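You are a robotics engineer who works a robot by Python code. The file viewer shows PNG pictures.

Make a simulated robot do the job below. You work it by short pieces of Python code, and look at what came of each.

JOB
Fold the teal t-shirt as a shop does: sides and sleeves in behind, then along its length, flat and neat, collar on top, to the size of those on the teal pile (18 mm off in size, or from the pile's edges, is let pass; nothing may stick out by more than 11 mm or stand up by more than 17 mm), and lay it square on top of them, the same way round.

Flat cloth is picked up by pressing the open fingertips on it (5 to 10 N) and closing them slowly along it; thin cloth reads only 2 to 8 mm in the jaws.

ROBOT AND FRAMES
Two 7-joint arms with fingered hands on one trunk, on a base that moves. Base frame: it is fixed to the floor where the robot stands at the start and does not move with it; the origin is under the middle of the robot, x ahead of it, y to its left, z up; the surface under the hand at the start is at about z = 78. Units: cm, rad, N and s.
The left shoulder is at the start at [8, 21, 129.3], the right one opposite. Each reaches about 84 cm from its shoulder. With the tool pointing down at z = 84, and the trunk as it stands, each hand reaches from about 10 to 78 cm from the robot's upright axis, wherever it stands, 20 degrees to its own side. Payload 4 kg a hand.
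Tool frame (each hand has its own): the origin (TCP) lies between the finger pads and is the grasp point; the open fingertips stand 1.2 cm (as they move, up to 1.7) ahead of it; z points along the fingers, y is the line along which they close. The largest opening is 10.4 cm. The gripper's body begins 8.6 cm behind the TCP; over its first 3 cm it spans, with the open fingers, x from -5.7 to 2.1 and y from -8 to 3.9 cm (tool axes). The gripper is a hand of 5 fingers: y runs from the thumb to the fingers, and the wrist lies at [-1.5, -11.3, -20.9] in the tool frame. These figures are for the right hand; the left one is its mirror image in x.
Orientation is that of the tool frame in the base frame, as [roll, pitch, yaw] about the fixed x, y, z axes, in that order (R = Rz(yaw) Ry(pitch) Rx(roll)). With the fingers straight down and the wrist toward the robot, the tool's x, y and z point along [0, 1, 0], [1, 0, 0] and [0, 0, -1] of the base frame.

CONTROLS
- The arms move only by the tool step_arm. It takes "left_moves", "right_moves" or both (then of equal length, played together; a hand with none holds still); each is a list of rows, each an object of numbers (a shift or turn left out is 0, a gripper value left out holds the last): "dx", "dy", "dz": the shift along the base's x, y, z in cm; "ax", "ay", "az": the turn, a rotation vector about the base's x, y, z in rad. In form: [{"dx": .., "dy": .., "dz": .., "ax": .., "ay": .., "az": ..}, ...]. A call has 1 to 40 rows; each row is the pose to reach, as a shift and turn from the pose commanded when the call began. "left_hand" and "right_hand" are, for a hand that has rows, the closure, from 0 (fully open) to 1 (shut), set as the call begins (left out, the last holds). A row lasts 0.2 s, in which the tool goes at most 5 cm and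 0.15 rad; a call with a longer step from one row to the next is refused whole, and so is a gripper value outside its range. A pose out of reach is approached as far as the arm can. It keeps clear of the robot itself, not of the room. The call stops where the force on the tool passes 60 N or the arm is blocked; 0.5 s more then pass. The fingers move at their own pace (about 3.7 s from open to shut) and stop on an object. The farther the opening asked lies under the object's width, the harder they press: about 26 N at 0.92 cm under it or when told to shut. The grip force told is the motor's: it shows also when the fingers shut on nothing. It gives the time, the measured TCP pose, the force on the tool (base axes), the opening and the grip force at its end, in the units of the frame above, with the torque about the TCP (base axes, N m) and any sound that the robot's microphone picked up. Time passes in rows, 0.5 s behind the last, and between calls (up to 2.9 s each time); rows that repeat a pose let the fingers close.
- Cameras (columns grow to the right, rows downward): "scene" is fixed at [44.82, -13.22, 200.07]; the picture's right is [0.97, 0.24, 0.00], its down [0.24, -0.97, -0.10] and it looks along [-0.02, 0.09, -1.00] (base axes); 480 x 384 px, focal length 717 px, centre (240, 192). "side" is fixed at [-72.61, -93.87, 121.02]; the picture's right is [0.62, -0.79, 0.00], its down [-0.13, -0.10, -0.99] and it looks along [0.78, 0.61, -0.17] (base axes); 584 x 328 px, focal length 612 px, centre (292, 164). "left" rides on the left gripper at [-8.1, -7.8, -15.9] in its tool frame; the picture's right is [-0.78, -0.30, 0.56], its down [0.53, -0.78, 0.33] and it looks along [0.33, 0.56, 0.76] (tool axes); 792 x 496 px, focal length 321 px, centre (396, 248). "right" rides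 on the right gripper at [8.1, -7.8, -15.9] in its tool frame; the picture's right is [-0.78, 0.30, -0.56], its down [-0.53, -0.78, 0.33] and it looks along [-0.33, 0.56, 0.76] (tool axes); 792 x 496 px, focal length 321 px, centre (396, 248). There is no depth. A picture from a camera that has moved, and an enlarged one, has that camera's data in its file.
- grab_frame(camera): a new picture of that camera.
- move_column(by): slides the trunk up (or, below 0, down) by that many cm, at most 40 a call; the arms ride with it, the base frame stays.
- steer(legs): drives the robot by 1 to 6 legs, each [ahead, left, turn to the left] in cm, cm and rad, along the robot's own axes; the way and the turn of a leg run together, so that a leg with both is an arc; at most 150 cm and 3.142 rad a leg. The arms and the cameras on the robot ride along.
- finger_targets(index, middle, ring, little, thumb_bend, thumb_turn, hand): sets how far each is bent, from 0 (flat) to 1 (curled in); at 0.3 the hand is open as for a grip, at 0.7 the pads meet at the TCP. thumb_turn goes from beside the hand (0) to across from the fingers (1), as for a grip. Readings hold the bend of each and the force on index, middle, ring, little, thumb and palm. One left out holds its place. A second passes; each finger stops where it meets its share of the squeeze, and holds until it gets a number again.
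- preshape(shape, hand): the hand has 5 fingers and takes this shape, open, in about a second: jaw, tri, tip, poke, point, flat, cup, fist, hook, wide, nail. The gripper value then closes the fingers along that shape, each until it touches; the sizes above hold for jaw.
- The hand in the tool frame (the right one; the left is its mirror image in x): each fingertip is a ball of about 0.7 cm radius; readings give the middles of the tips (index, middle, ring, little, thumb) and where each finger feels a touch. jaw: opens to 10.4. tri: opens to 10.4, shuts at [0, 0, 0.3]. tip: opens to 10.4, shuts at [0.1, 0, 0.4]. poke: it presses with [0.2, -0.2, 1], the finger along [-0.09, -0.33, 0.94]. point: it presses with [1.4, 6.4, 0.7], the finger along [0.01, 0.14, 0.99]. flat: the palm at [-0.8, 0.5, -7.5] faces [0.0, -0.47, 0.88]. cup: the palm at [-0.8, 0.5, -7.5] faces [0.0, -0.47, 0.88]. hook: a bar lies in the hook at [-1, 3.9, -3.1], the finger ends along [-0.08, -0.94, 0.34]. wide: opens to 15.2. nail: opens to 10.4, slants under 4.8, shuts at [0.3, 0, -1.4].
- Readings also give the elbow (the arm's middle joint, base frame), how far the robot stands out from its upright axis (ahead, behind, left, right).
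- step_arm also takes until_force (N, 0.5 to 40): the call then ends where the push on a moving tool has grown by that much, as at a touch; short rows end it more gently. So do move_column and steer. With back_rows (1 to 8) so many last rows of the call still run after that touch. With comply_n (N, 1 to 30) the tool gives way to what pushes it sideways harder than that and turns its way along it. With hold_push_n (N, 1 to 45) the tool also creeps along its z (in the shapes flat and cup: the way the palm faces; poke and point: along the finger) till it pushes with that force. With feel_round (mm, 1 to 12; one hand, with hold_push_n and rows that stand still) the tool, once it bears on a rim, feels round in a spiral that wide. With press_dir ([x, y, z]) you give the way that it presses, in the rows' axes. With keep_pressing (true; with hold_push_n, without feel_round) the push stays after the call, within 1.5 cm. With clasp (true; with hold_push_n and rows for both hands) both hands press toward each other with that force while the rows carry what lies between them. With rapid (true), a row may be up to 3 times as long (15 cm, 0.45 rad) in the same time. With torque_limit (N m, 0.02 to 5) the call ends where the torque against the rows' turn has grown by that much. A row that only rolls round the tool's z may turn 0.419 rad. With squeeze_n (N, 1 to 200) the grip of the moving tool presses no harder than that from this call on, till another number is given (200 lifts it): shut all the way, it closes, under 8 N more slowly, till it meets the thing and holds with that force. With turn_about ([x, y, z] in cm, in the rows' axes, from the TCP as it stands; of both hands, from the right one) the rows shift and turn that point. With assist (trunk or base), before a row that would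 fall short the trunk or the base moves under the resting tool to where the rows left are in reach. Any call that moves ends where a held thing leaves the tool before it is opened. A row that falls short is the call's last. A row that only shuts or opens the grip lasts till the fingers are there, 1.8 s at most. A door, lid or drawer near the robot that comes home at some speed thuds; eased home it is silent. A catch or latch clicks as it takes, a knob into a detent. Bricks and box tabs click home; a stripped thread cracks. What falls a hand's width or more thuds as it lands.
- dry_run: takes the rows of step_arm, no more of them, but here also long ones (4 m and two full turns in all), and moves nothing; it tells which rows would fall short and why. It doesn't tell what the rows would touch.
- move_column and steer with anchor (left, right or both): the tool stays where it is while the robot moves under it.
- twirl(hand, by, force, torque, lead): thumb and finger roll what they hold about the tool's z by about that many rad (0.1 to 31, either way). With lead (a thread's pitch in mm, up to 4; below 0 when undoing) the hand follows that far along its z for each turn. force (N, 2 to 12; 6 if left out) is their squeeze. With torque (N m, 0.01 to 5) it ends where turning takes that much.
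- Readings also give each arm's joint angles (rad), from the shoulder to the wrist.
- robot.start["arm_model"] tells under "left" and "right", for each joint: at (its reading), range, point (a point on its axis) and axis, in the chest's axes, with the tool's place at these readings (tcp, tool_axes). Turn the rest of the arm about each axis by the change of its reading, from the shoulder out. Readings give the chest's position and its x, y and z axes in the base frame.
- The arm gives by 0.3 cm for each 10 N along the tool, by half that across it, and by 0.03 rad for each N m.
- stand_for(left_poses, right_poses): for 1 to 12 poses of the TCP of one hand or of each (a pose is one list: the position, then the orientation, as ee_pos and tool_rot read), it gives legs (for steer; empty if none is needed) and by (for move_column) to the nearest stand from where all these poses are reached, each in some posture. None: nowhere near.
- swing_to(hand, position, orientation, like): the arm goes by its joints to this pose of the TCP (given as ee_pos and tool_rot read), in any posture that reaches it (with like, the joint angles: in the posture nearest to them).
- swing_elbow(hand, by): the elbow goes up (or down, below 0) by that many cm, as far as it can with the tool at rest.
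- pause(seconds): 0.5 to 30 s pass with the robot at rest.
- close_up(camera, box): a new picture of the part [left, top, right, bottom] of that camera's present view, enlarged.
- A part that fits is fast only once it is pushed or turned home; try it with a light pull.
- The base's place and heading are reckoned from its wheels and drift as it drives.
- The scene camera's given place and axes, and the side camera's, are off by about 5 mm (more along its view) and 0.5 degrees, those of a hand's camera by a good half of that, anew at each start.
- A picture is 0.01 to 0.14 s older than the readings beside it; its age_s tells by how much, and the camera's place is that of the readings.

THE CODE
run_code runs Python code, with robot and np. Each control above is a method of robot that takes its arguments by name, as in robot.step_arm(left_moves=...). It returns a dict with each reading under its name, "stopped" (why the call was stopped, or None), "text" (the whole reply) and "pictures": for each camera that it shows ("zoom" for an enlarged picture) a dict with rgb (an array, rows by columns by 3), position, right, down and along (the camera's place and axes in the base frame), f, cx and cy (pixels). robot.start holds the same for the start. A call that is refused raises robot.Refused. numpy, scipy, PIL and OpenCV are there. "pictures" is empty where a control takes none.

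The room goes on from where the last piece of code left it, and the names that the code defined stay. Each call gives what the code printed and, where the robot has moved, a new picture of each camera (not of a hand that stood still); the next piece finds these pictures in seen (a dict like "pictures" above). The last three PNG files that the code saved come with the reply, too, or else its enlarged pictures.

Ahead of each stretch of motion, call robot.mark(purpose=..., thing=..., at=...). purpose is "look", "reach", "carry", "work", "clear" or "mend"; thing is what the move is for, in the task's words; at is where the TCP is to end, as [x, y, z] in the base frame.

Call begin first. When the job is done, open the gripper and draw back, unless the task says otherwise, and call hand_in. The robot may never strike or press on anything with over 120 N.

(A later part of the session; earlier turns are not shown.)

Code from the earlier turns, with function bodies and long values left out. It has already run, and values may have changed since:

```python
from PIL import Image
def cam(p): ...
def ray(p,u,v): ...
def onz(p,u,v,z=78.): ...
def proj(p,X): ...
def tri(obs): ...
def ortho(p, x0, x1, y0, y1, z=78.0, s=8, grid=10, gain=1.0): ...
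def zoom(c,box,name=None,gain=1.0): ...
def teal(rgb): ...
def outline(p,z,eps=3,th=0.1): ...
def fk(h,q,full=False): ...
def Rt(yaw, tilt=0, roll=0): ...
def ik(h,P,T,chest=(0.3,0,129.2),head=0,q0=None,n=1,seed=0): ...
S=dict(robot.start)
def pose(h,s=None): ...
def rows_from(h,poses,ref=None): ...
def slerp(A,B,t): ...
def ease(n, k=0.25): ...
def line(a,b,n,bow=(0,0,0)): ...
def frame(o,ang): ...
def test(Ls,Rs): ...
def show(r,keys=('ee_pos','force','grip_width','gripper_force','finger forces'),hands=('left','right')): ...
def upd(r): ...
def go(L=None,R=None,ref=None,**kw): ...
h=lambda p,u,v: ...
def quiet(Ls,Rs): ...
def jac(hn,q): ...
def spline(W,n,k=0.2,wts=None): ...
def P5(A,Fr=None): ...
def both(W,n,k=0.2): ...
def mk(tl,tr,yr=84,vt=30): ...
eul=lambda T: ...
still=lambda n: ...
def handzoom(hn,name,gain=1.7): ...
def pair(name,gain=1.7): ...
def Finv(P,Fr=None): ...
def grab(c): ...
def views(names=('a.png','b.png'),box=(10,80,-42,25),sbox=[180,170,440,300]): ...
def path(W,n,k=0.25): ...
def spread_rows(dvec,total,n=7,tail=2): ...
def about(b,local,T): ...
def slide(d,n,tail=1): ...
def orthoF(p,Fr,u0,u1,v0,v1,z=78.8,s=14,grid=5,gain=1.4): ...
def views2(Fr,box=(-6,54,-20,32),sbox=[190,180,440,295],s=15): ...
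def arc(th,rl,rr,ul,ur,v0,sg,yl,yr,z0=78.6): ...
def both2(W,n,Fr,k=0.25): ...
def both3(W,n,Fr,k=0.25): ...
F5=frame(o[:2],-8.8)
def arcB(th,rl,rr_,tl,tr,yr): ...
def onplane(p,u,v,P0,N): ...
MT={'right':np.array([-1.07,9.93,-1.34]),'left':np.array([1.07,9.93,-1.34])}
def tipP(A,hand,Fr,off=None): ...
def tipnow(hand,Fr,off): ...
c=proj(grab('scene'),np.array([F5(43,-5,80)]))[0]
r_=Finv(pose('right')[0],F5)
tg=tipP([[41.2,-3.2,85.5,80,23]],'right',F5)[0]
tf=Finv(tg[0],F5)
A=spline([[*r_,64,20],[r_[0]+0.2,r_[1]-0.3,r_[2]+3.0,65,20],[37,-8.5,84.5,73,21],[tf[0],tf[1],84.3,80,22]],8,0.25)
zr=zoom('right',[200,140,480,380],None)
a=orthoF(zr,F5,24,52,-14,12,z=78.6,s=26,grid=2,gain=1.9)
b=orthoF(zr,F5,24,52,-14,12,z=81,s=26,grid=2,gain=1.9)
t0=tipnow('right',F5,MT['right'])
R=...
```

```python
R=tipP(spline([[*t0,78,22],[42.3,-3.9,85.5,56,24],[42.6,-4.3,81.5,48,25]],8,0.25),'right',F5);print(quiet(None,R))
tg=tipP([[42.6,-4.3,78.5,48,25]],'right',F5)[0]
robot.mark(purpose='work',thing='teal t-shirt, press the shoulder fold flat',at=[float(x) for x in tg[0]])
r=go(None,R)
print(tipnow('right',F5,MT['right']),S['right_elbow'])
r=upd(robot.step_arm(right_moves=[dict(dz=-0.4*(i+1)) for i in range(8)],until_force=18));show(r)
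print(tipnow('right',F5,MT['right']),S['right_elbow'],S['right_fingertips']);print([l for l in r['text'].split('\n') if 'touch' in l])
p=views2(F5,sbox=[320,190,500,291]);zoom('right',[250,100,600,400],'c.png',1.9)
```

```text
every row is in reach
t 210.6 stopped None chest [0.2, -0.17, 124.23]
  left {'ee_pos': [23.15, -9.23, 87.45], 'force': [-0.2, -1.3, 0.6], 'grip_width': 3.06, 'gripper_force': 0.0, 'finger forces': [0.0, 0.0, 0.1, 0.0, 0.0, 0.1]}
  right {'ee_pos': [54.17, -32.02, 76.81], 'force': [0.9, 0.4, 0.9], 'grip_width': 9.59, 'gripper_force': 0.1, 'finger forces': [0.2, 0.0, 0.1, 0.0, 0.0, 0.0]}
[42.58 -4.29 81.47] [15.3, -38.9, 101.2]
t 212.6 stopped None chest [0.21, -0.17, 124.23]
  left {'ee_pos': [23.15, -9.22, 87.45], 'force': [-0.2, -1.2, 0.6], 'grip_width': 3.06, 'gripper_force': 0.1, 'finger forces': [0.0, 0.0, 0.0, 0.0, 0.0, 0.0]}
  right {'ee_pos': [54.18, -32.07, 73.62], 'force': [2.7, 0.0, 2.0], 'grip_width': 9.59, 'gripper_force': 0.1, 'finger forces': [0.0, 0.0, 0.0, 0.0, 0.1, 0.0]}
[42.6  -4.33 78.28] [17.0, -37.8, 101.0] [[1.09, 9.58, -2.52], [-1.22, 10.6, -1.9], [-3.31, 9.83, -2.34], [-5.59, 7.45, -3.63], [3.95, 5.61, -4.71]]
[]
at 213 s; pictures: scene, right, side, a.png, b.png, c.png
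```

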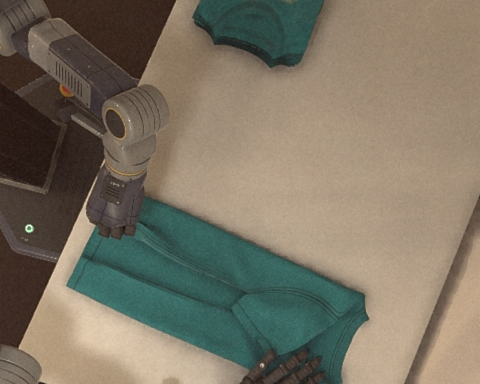

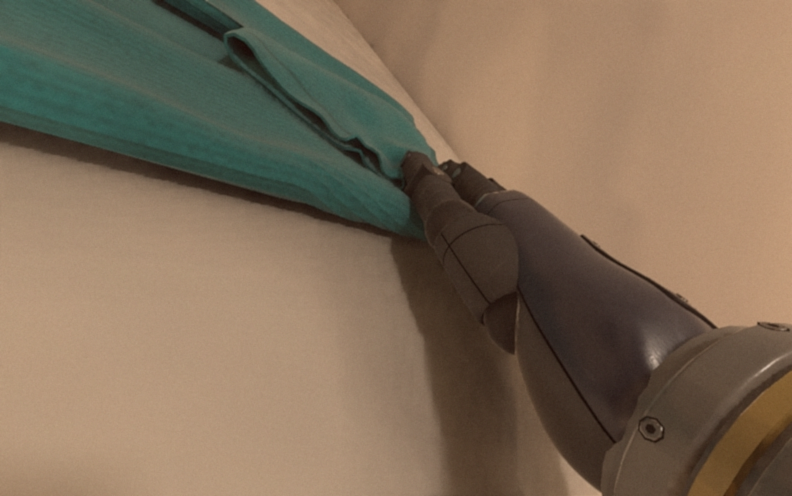

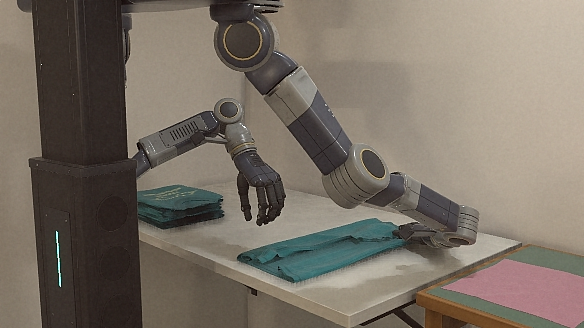

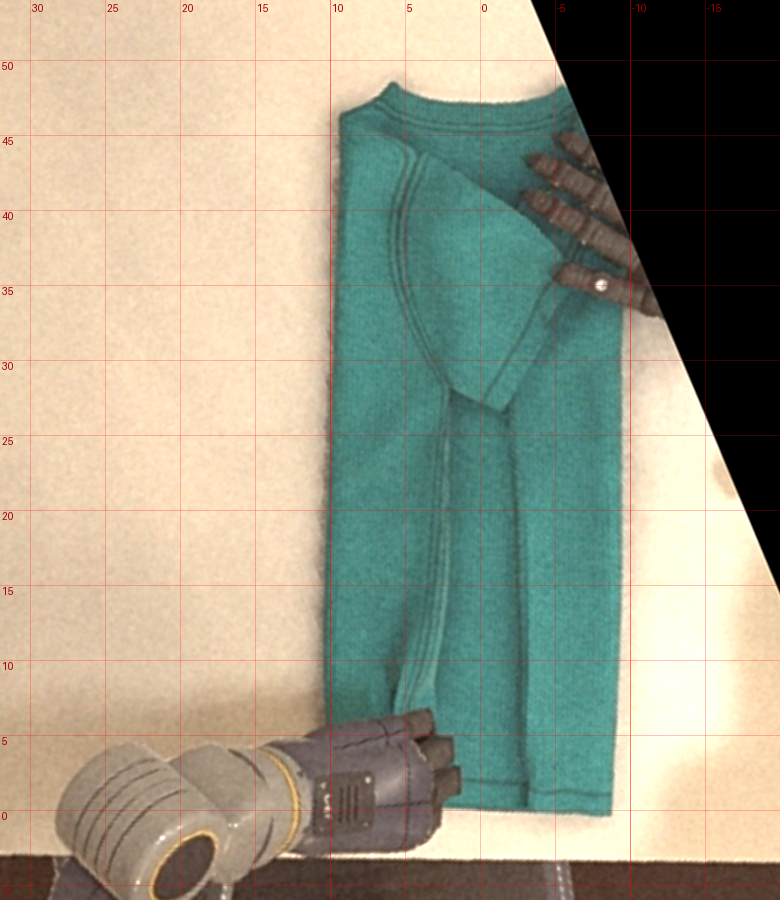

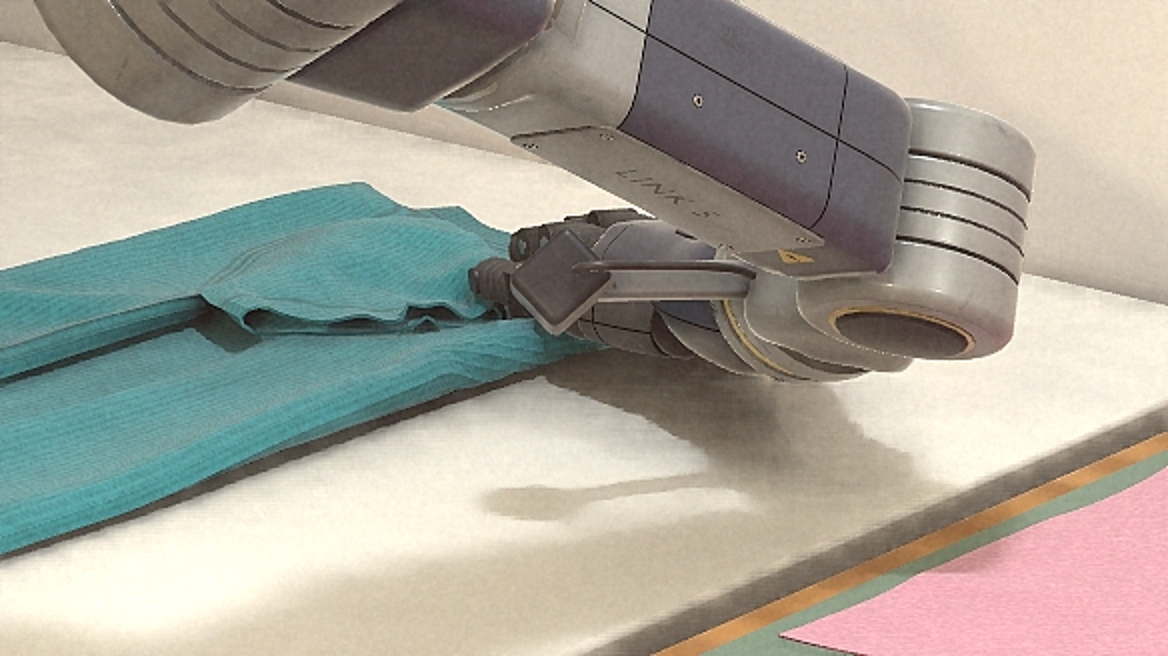

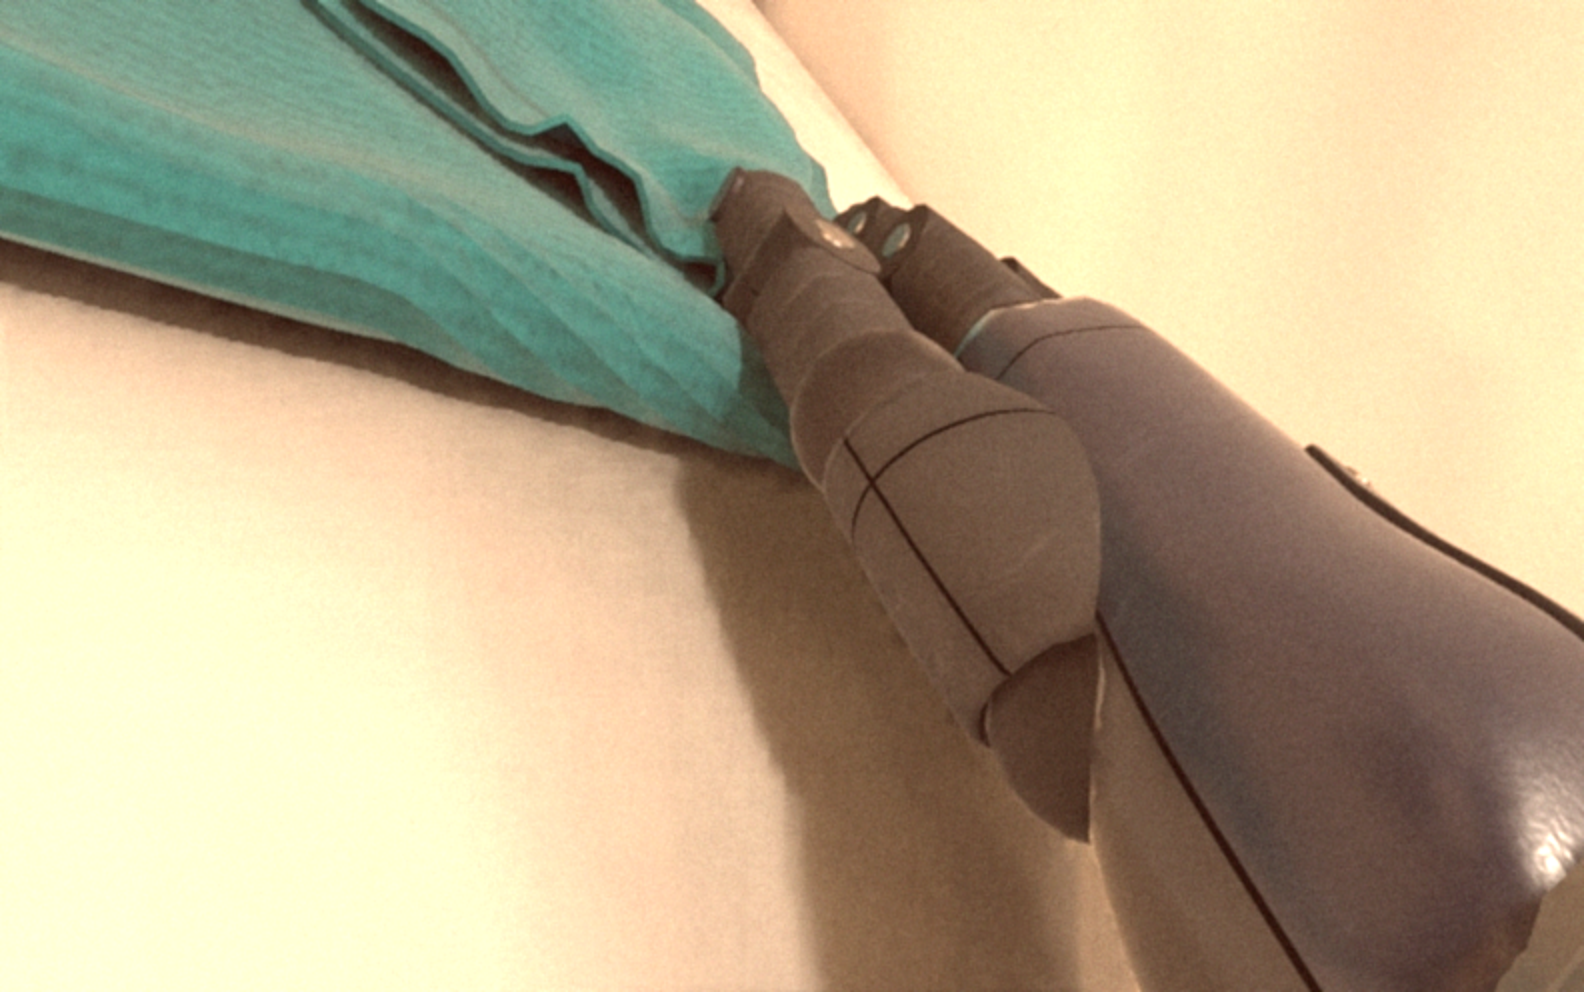

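```python
MT['right']=np.array([-1.22,10.6,-1.9]);MT['left']=np.array([1.22,10.6,-1.9])
r=upd(robot.step_arm(right_moves=[dict(dz=-0.25*(i+1)) for i in range(6)],until_force=15));show(r)
print(tipnow('right',F5,MT['right']),S['right_elbow'],S['right_fingertips']);print([l for l in r['text'].split('\n') if 'touch' in l])
```

```text
t 214.3 stopped None chest [0.12, -0.12, 124.24]
  left {'ee_pos': [23.12, -9.2, 87.45], 'force': [-0.1, -1.1, 0.7], 'grip_width': 3.06, 'gripper_force': 0.0, 'finger forces': [0.0, 0.0, 0.1, 0.0, 0.1, 0.1]}
  right {'ee_pos': [54.26, -32.05, 72.46], 'force': [1.7, 0.0, 7.1], 'grip_width': 0.0, 'gripper_force': 0.0, 'finger forces': [0.0, 0.1, 0.0, 0.1, 0.0, 0.0]}
[42.96 -4.14 78.02] [18.1, -37.3, 101.1] [[1.18, 9.7, -2.49], [-1.03, 10.58, -2.03], [-3.31, 9.83, -2.34], [-5.59, 7.45, -3.63], [3.96, 5.7, -4.76]]
[]
at 214 s; pictures: scene, right, side
```

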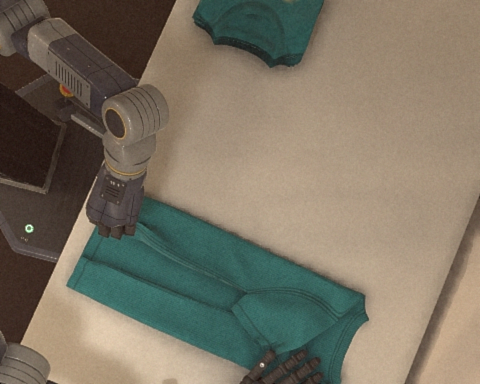

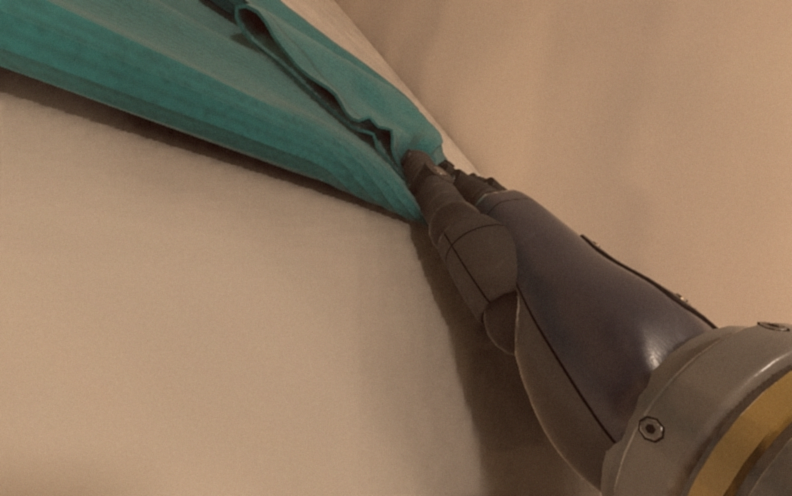

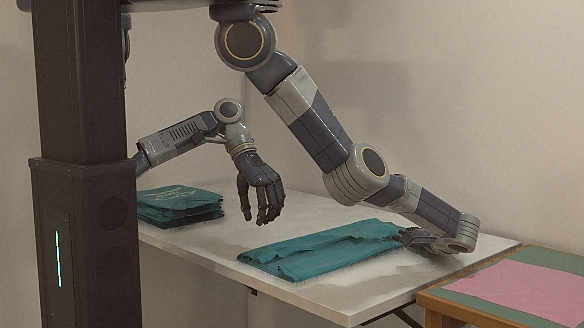

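```python
t0=tipnow('right',F5,MT['right'])
R=tipP(spline([[*t0,48,25],[42.9,-4.0,81.5,48,25],[41.5,0,85.5,48,25],[39.5,5.5,86,48,25]],9,0.25),'right',F5);print(quiet(None,R))
robot.mark(purpose='work',thing='teal t-shirt, press the crossed sleeves flat',at=[float(x) for x in R[-1][0]])
r=go(None,R)
p=views2(F5,sbox=[320,190,450,263]);zoom('right',[250,130,600,400],'c.png',1.9)
```

```text
every row is in reach
t 216.7 stopped None chest [0.19, -0.14, 124.19]
  left {'ee_pos': [23.15, -9.23, 87.45], 'force': [-0.7, -1.4, 0.9], 'grip_width': 3.06, 'gripper_force': 0.1, 'finger forces': [0.0, 0.0, 0.1, 0.0, 0.1, 0.0]}
  right {'ee_pos': [52.24, -22.05, 80.2], 'force': [1.7, -0.9, 1.5], 'grip_width': 0.0, 'gripper_force': 0.1, 'finger forces': [0.0, 0.0, 0.0, 0.0, 0.1, 0.0]}
at 217 s; pictures: scene, right, side, a.png, b.png, c.png
```

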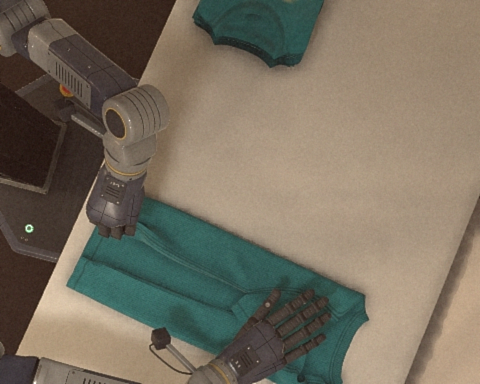

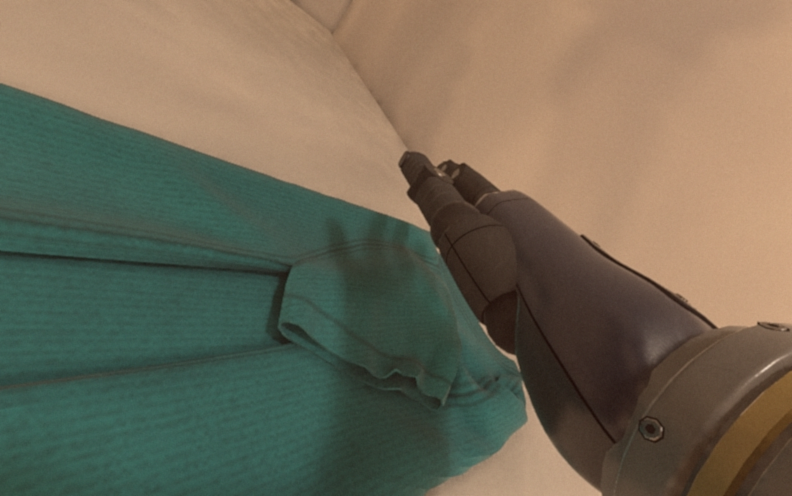

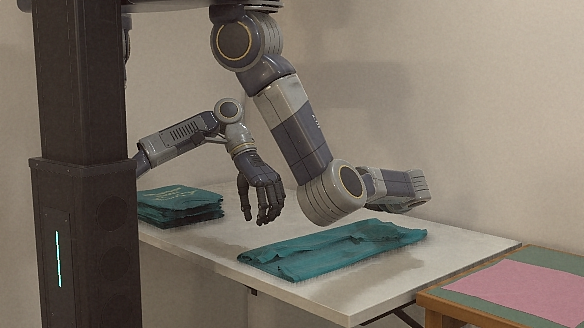

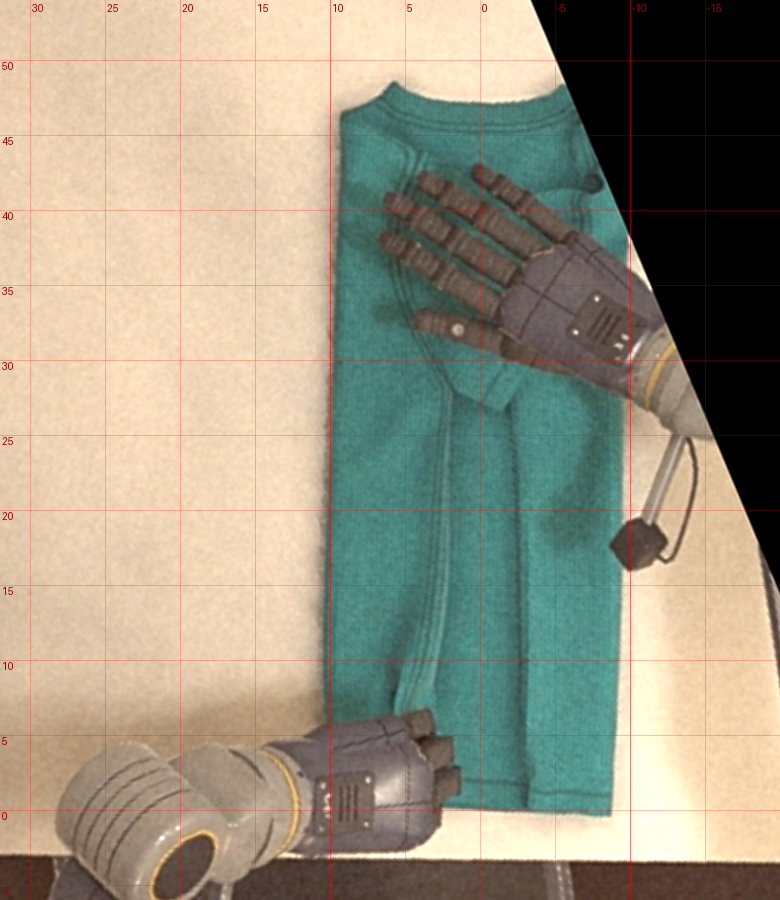

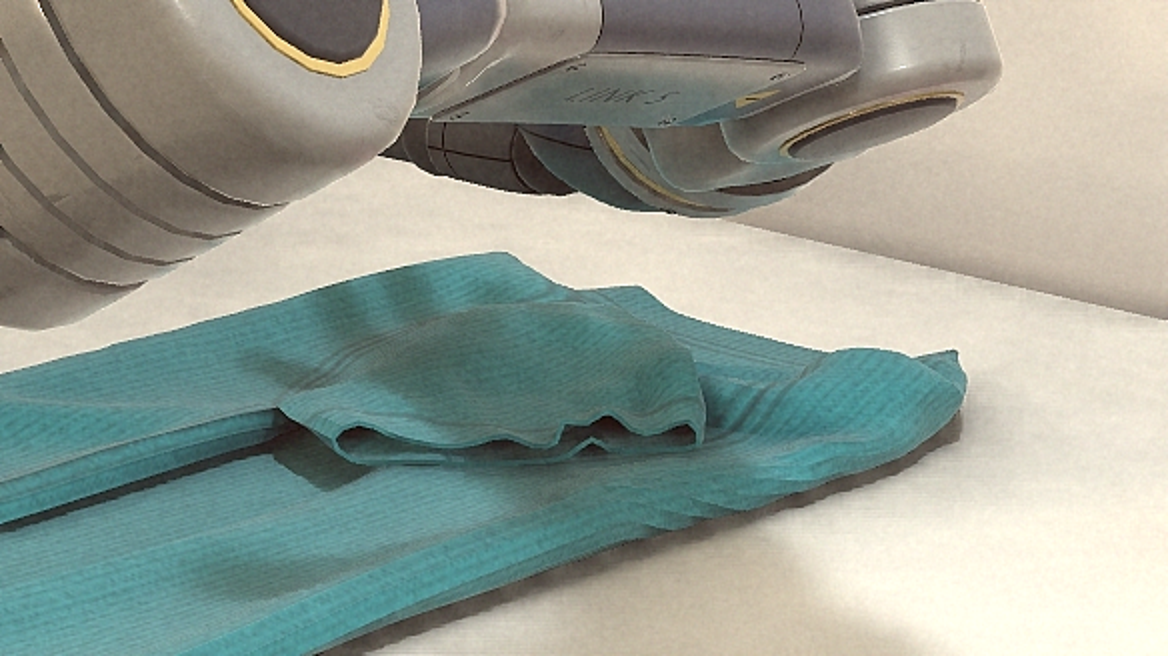

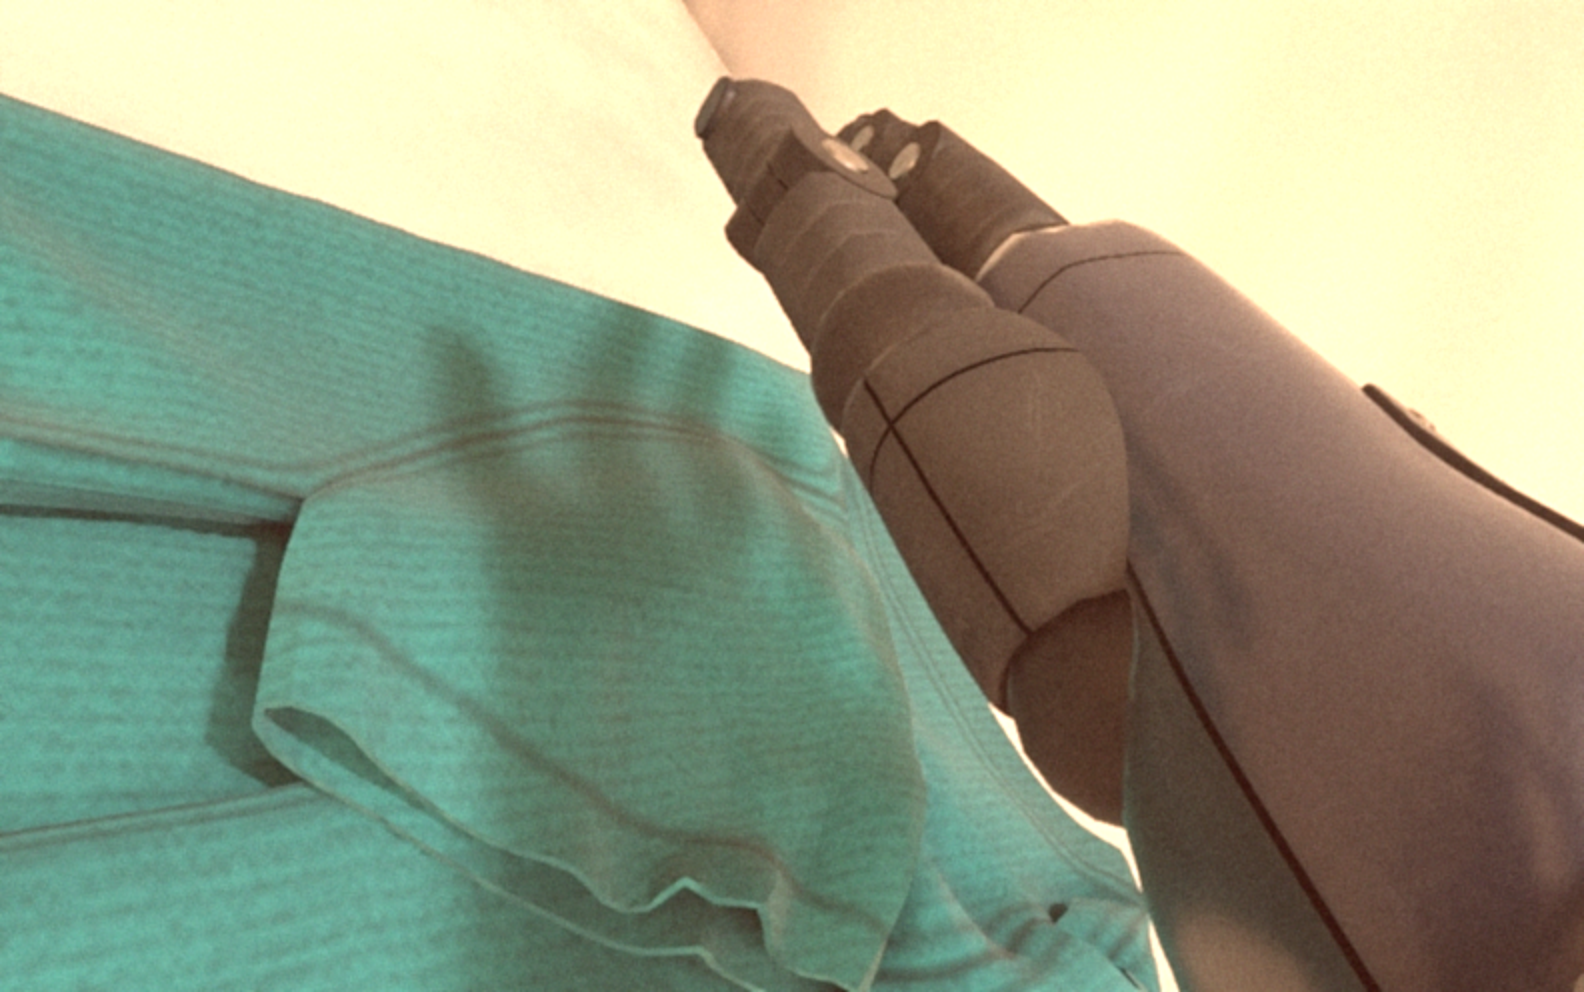

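```python
def press(hand,u,v,yaw,tilt,Fr,ztop=81.5,zend=77.9,f=12,via=None,n=6,roll=0):
    t0=tipnow(hand,Fr,MT[hand]);T=pose(hand)[1]
    y0=np.degrees(np.arctan2(T[1,1],T[0,1]));t_0=np.degrees(np.arcsin(T[2,1]))
    W=[[*t0,y0,t_0]]+(via or [])+[[u,v,ztop,yaw,tilt]]
    R=tipP(spline(W,n,0.25),hand,Fr)
    q=quiet(R,None) if hand=='left' else quiet(None,R)
    if 'every row' not in q: print(q);return
    (go(R,None) if hand=='left' else go(None,R))
    k=int(np.ceil((ztop-zend)/0.5))
    r=upd(robot.step_arm(**{hand+'_moves':[dict(dz=-(ztop-zend)*(i+1)/k) for i in range(k)]},until_force=f));show(r,hands=(hand,))
    print('tip',tipnow(hand,Fr,MT[hand]),'elbow',S[hand+'_elbow'])
robot.mark(purpose='work',thing='teal t-shirt, press the crossed sleeves flat',at=[float(x) for x in tipP([[38.3,4.8,79,48,27]],'right',F5)[0][0]])
press('right',38.3,4.8,48,27,F5,ztop=82,zend=78.0,n=4)
p=views2(F5,sbox=[320,190,500,291])
```

```text
t 217.8 stopped None chest [0.19, -0.14, 124.27]
  left {'ee_pos': [23.15, -9.22, 87.45], 'force': [-0.7, -1.4, 0.9], 'grip_width': 3.06, 'gripper_force': 0.0, 'finger forces': [0.0, 0.1, 0.0, 0.1, 0.0, 0.0]}
  right {'ee_pos': [51.17, -22.3, 76.18], 'force': [2.6, -0.5, 0.3], 'grip_width': 0.0, 'gripper_force': 0.1, 'finger forces': [0.0, 0.1, 0.0, 0.0, 0.0, 0.0]}
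t 219.9 stopped None chest [0.12, -0.1, 124.28]
  right {'ee_pos': [51.21, -22.36, 72.53], 'force': [3.8, -0.8, 8.9], 'grip_width': 0.0, 'gripper_force': 0.1, 'finger forces': [0.1, 0.1, 0.1, 0.0, 0.0, 0.0]}
tip [38.39  4.78 78.36] elbow [11.6, -34.2, 97.5]
at 221 s; pictures: scene, right, side, a.png, b.png
```

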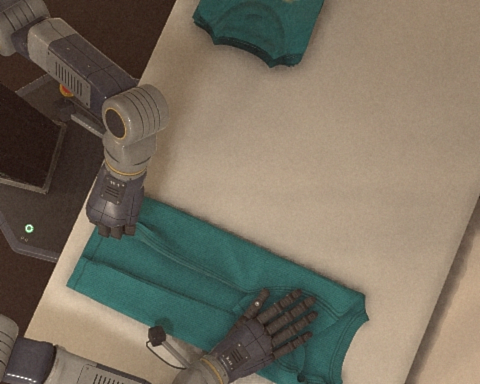

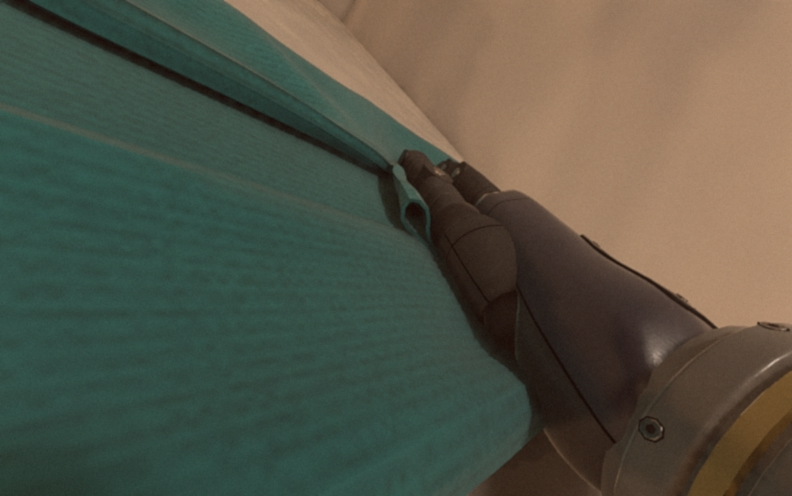

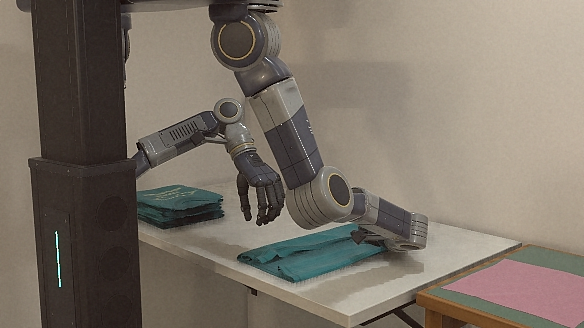

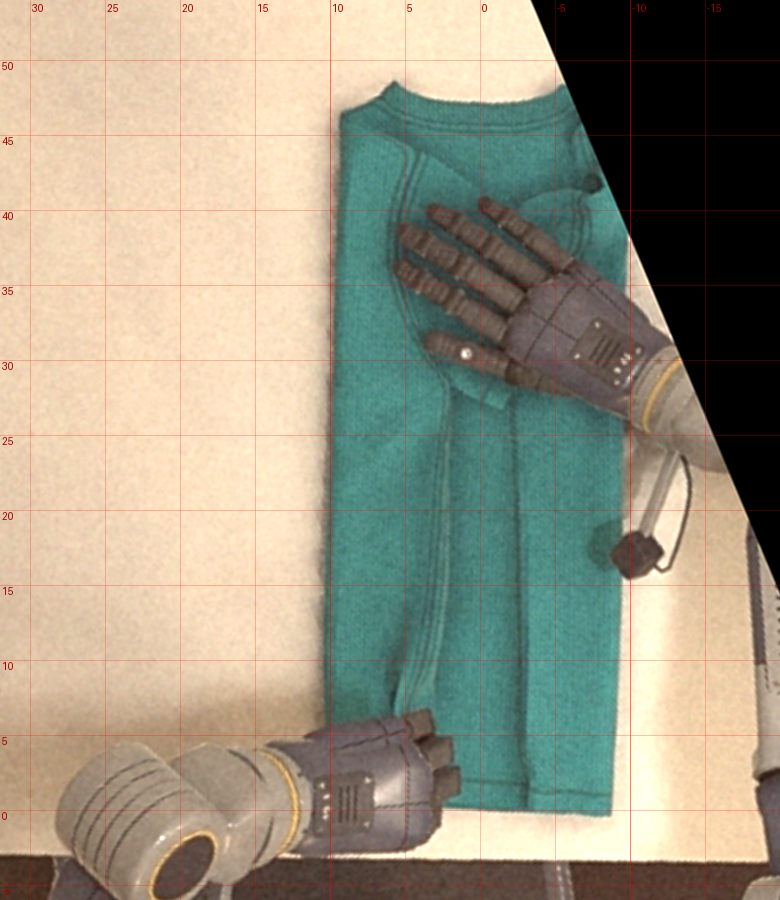

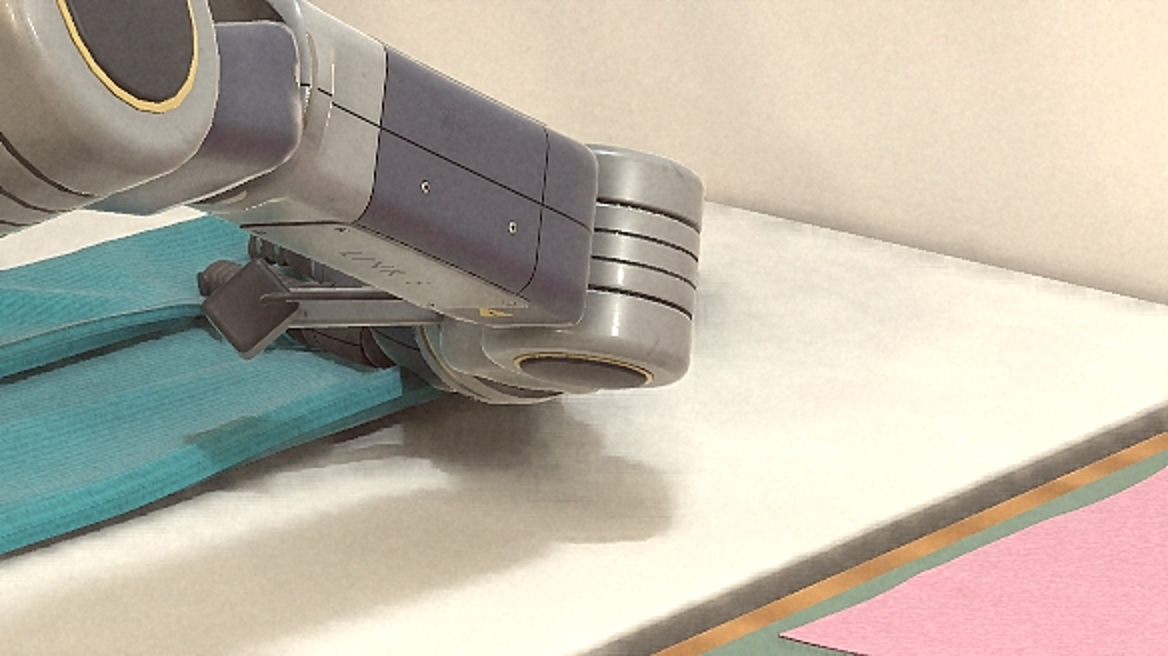

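```python
r_=Finv(pose('right')[0],F5);print(r_)
A=spline([[*r_,48,27],[r_[0]-0.3,r_[1],r_[2]+4.5,47,26],[28,-5,84,38,18],[19,-8,89,26,8]],9,0.25)
R=P5(A,F5);print(quiet(None,R))
robot.mark(purpose='reach',thing='teal t-shirt, hem corners',at=[float(x) for x in F5(2.7,-6.1,79.5)])
r=go(None,R)
r=upd(robot.preshape(shape='jaw',hand='right'));show(r,hands=('right',));print(S['right_joint angles'],S['right_elbow'])
p=views2(F5,sbox=[220,190,450,319]);pair('c.png')
```

```text
[32.64 -1.69 72.53]
every row is in reach
t 223.3 stopped None chest [0.13, -0.19, 124.21]
  left {'ee_pos': [23.14, -9.23, 87.45], 'force': [-0.6, -1.3, 0.2], 'grip_width': 3.06, 'gripper_force': 0.1, 'finger forces': [0.1, 0.0, 0.1, 0.0, 0.1, 0.1]}
  right {'ee_pos': [36.72, -26.5, 88.7], 'force': [0.9, 1.0, -0.1], 'grip_width': 9.59, 'gripper_force': 0.1, 'finger forces': [0.0, 0.0, 0.0, 0.0, 0.1, 0.1]}
t 224.2 stopped None chest [0.12, -0.17, 124.22]
  right {'ee_pos': [36.68, -26.51, 88.64], 'force': [0.4, 1.3, -0.1], 'grip_width': 9.78, 'gripper_force': 0.0, 'finger forces': [0.0, 0.0, 0.0, 0.1, 0.0, 0.0]}
[1.859, 1.173, -2.121, 2.091, 0.988, -0.564, -0.072] [-1.6, -47.4, 113.6]
at 224 s; pictures: scene, right, side, a.png, b.png, c.png
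```

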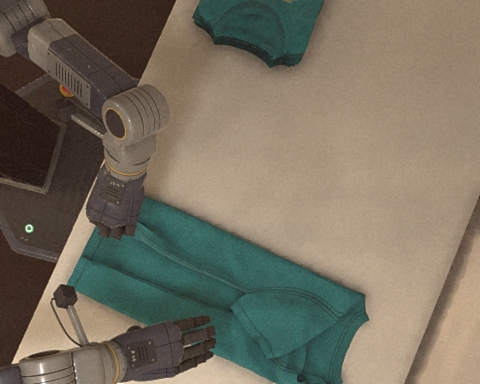

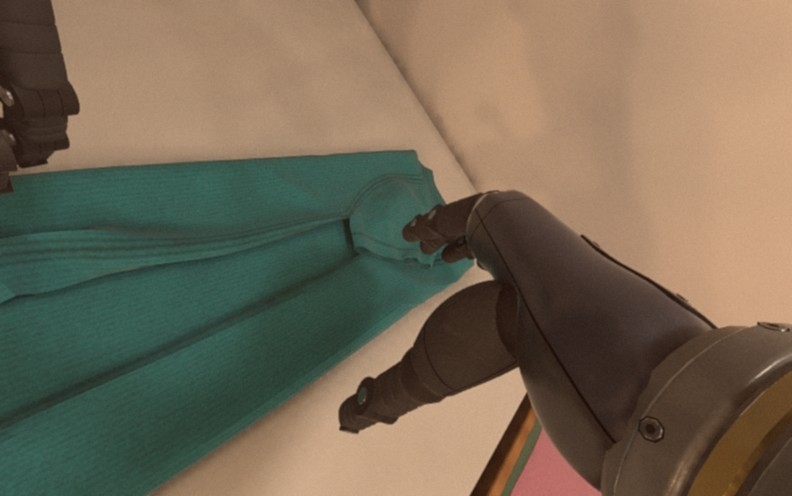

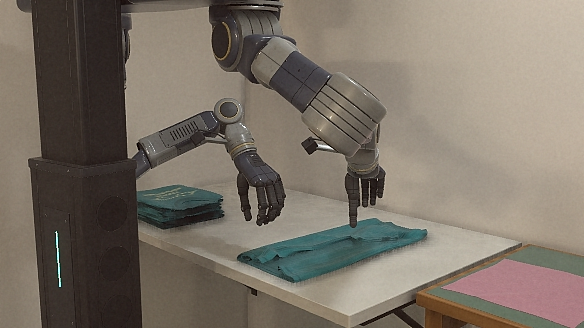

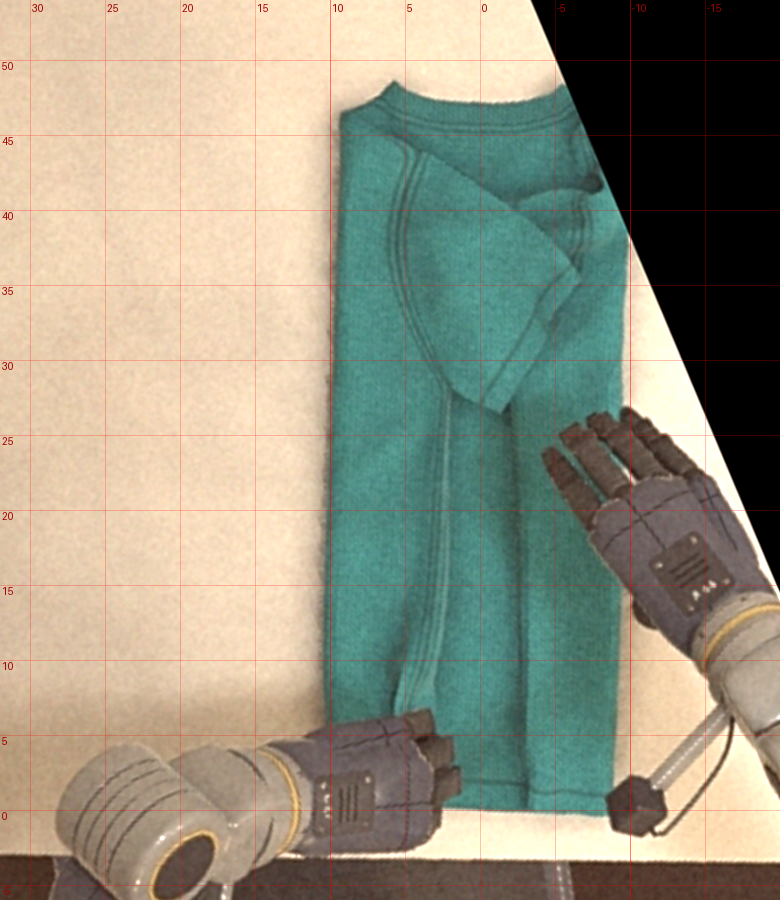

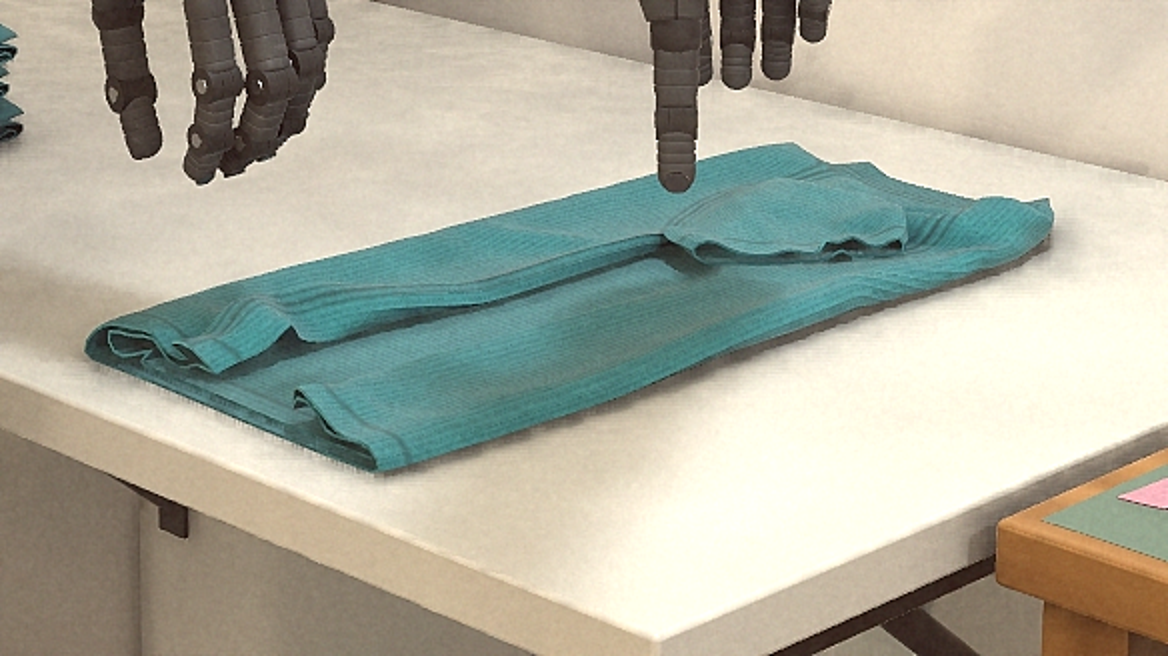

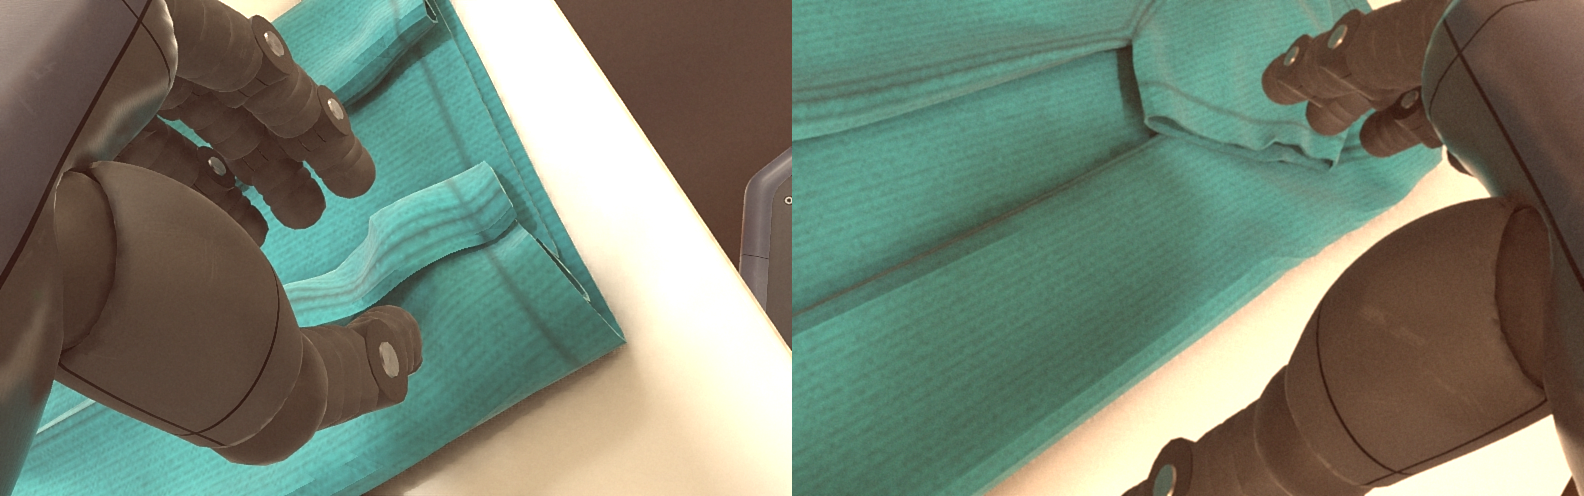

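```python
l=Finv(pose('left')[0],F5);r_=Finv(pose('right')[0],F5);print(l,r_)
def hem(sp,ro):
    return [[*l,-100,0,0,*r_,26,8,0],
     [3.4,8.2,86,-60,0,-ro/2, 8,-7.5,86.5,sp-8.8+6,2,ro/2],
     [3.3,7.4,82.5,-8.8-sp,0,-ro, 2.7,-6.1,82.5,sp-8.8,0,ro],
     [3.3,7.4,79.4,-8.8-sp,0,-ro, 2.7,-6.1,79.4,sp-8.8,0,ro]]
for sp,ro in [(18,7),(25,7),(30,7),(35,5)]:
    L,R=both3(hem(sp,ro),14,F5);print(sp,ro,quiet(L,R))
print(S['left_joint angles'])
print({j:(v['range']) for j,v in enumerate(robot.start['arm_model']['left']['joints'])} if 'joints' in robot.start['arm_model']['left'] else robot.start['arm_model']['left'].keys())
```

```text
[ 2.88  7.   87.45] [18.92 -8.01 88.64]
18 7 right hand would fall short: row 7, 8, 9, 10, 11, 12, 13, 14 (row 7: joint 1, 3 at its end (1 is at the shoulder); short by 0.8 cm and 0.017 rad; another posture of the arm reaches the last pose; with assist the robot looks for a place from which the rows are 
25 7 right hand would fall short: row 8, 9, 10, 11, 12, 13, 14 (row 8: joint 1, 3 at its end (1 is at the shoulder); short by 1.7 cm and 0.017 rad; another posture of the arm reaches the last pose; with assist the robot looks for a place from which the rows are in 
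30 7 right hand would fall short: row 8, 9, 10, 11, 12, 13, 14 (row 8: joint 1, 3 at its end (1 is at the shoulder); short by 0.9 cm and 0.0 rad; another posture of the arm reaches the last pose; with assist the robot looks for a place from which the rows are in re
35 5 right hand would fall short: row 9, 10, 11, 12, 13, 14 (row 9: joint 1, 3 at its end (1 is at the shoulder); short by 2.3 cm and 0.035 rad; another posture of the arm reaches the last pose; with assist the robot looks for a place from which the rows are in rea
[1.1, -0.319, -1.696, 1.923, 0.281, -1.7, -1.11]
dict_keys(['at', 'range', 'point', 'axis', 'slides', 'tcp', 'tool_axes'])
at 224 s; pictures: scene, side
```

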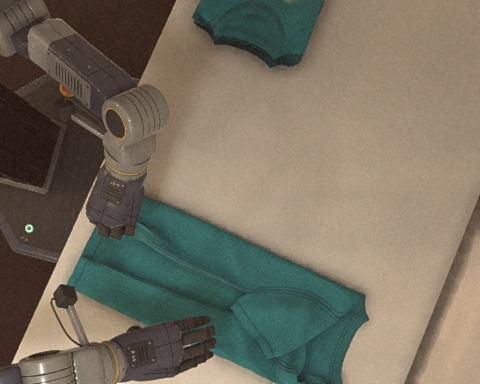

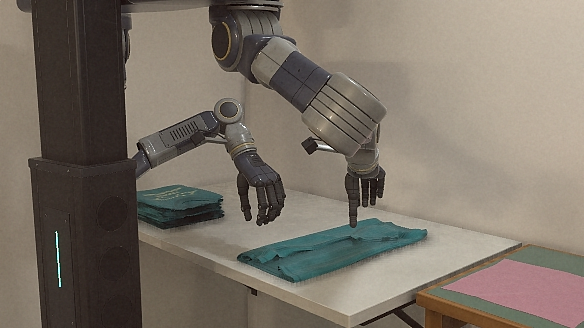

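```python
for k in ('left','right'):
    m=robot.start['arm_model'][k];print(k,m['range'],m['point'],m['at'])
Wf=[[3.3,7.4,79.4,-27,0,-7, 2.7,-6.1,79.4,9,0,7],
    [3.0,7.4,88,-24,-8,-9, 2.4,-6.1,88,6,-8,9],
    [6,7.4,97,-18,-15,-12, 5.4,-6.1,97,0,-15,12],
    [16,7.4,99,-12,-22,-14, 15.4,-6.1,99,-6,-22,14],
    [27,7.4,91,-5,-30,-14, 26.4,-6.1,91,-12,-30,14],
    [33,7.4,83,-1,-35,-14, 32.4,-6.1,83,-16,-35,14]]
Wf=np.array(Wf)
lp=[list(map(float,P))+list(eul(T)) for P,T in P5(Wf[:,:6],F5)];rp=[list(map(float,P))+list(eul(T)) for P,T in P5(Wf[:,6:],F5)]
print(robot.stand_for(left_poses=lp,right_poses=rp)['text'])
```

```text
left [[-1.8675, 1.8675], [-1.15192, 2.16421], [-2.56563, 2.56563], [0.03491, 2.56563], [-2.86234, 2.86234], [-2.00713, 2.00713], [-3.00197, 3.00197]] [[7.68, 20.99, 7.03], [7.69, 20.99, 0.03], [13.28, 19.71, -6.91], [24.86, 17.25, -24.37], [31.16, 14.79, -17.28], [46.95, 9.04, -5.7], [51.18, 9.04, -11.28]] [-0.22654, 0.68783, -0.10105, 1.48824, -0.12968, -1.55474, 0.28571]
right [[-1.8675, 1.8675], [-1.15192, 2.16421], [-2.56563, 2.56563], [0.03491, 2.56563], [-2.86234, 2.86234], [-2.00713, 2.00713], [-3.00197, 3.00197]] [[7.68, -21.01, 7.03], [7.69, -21.01, 0.03], [11.01, -14.81, -5.59], [16.95, 0.52, -18.81], [18.13, -7.46, -13.23], [24.54, -23.89, -2.98], [28.77, -23.89, -8.56]] [-1.08106, 0.89518, 1.50954, 2.42287, -0.51051, -1.78355, -0.96779]
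legs: [[15.0, 7.5, 0.0], [0.0, 0.0, -0.262]]
by: 10.0
at 224 s; pictures: scene, side
```

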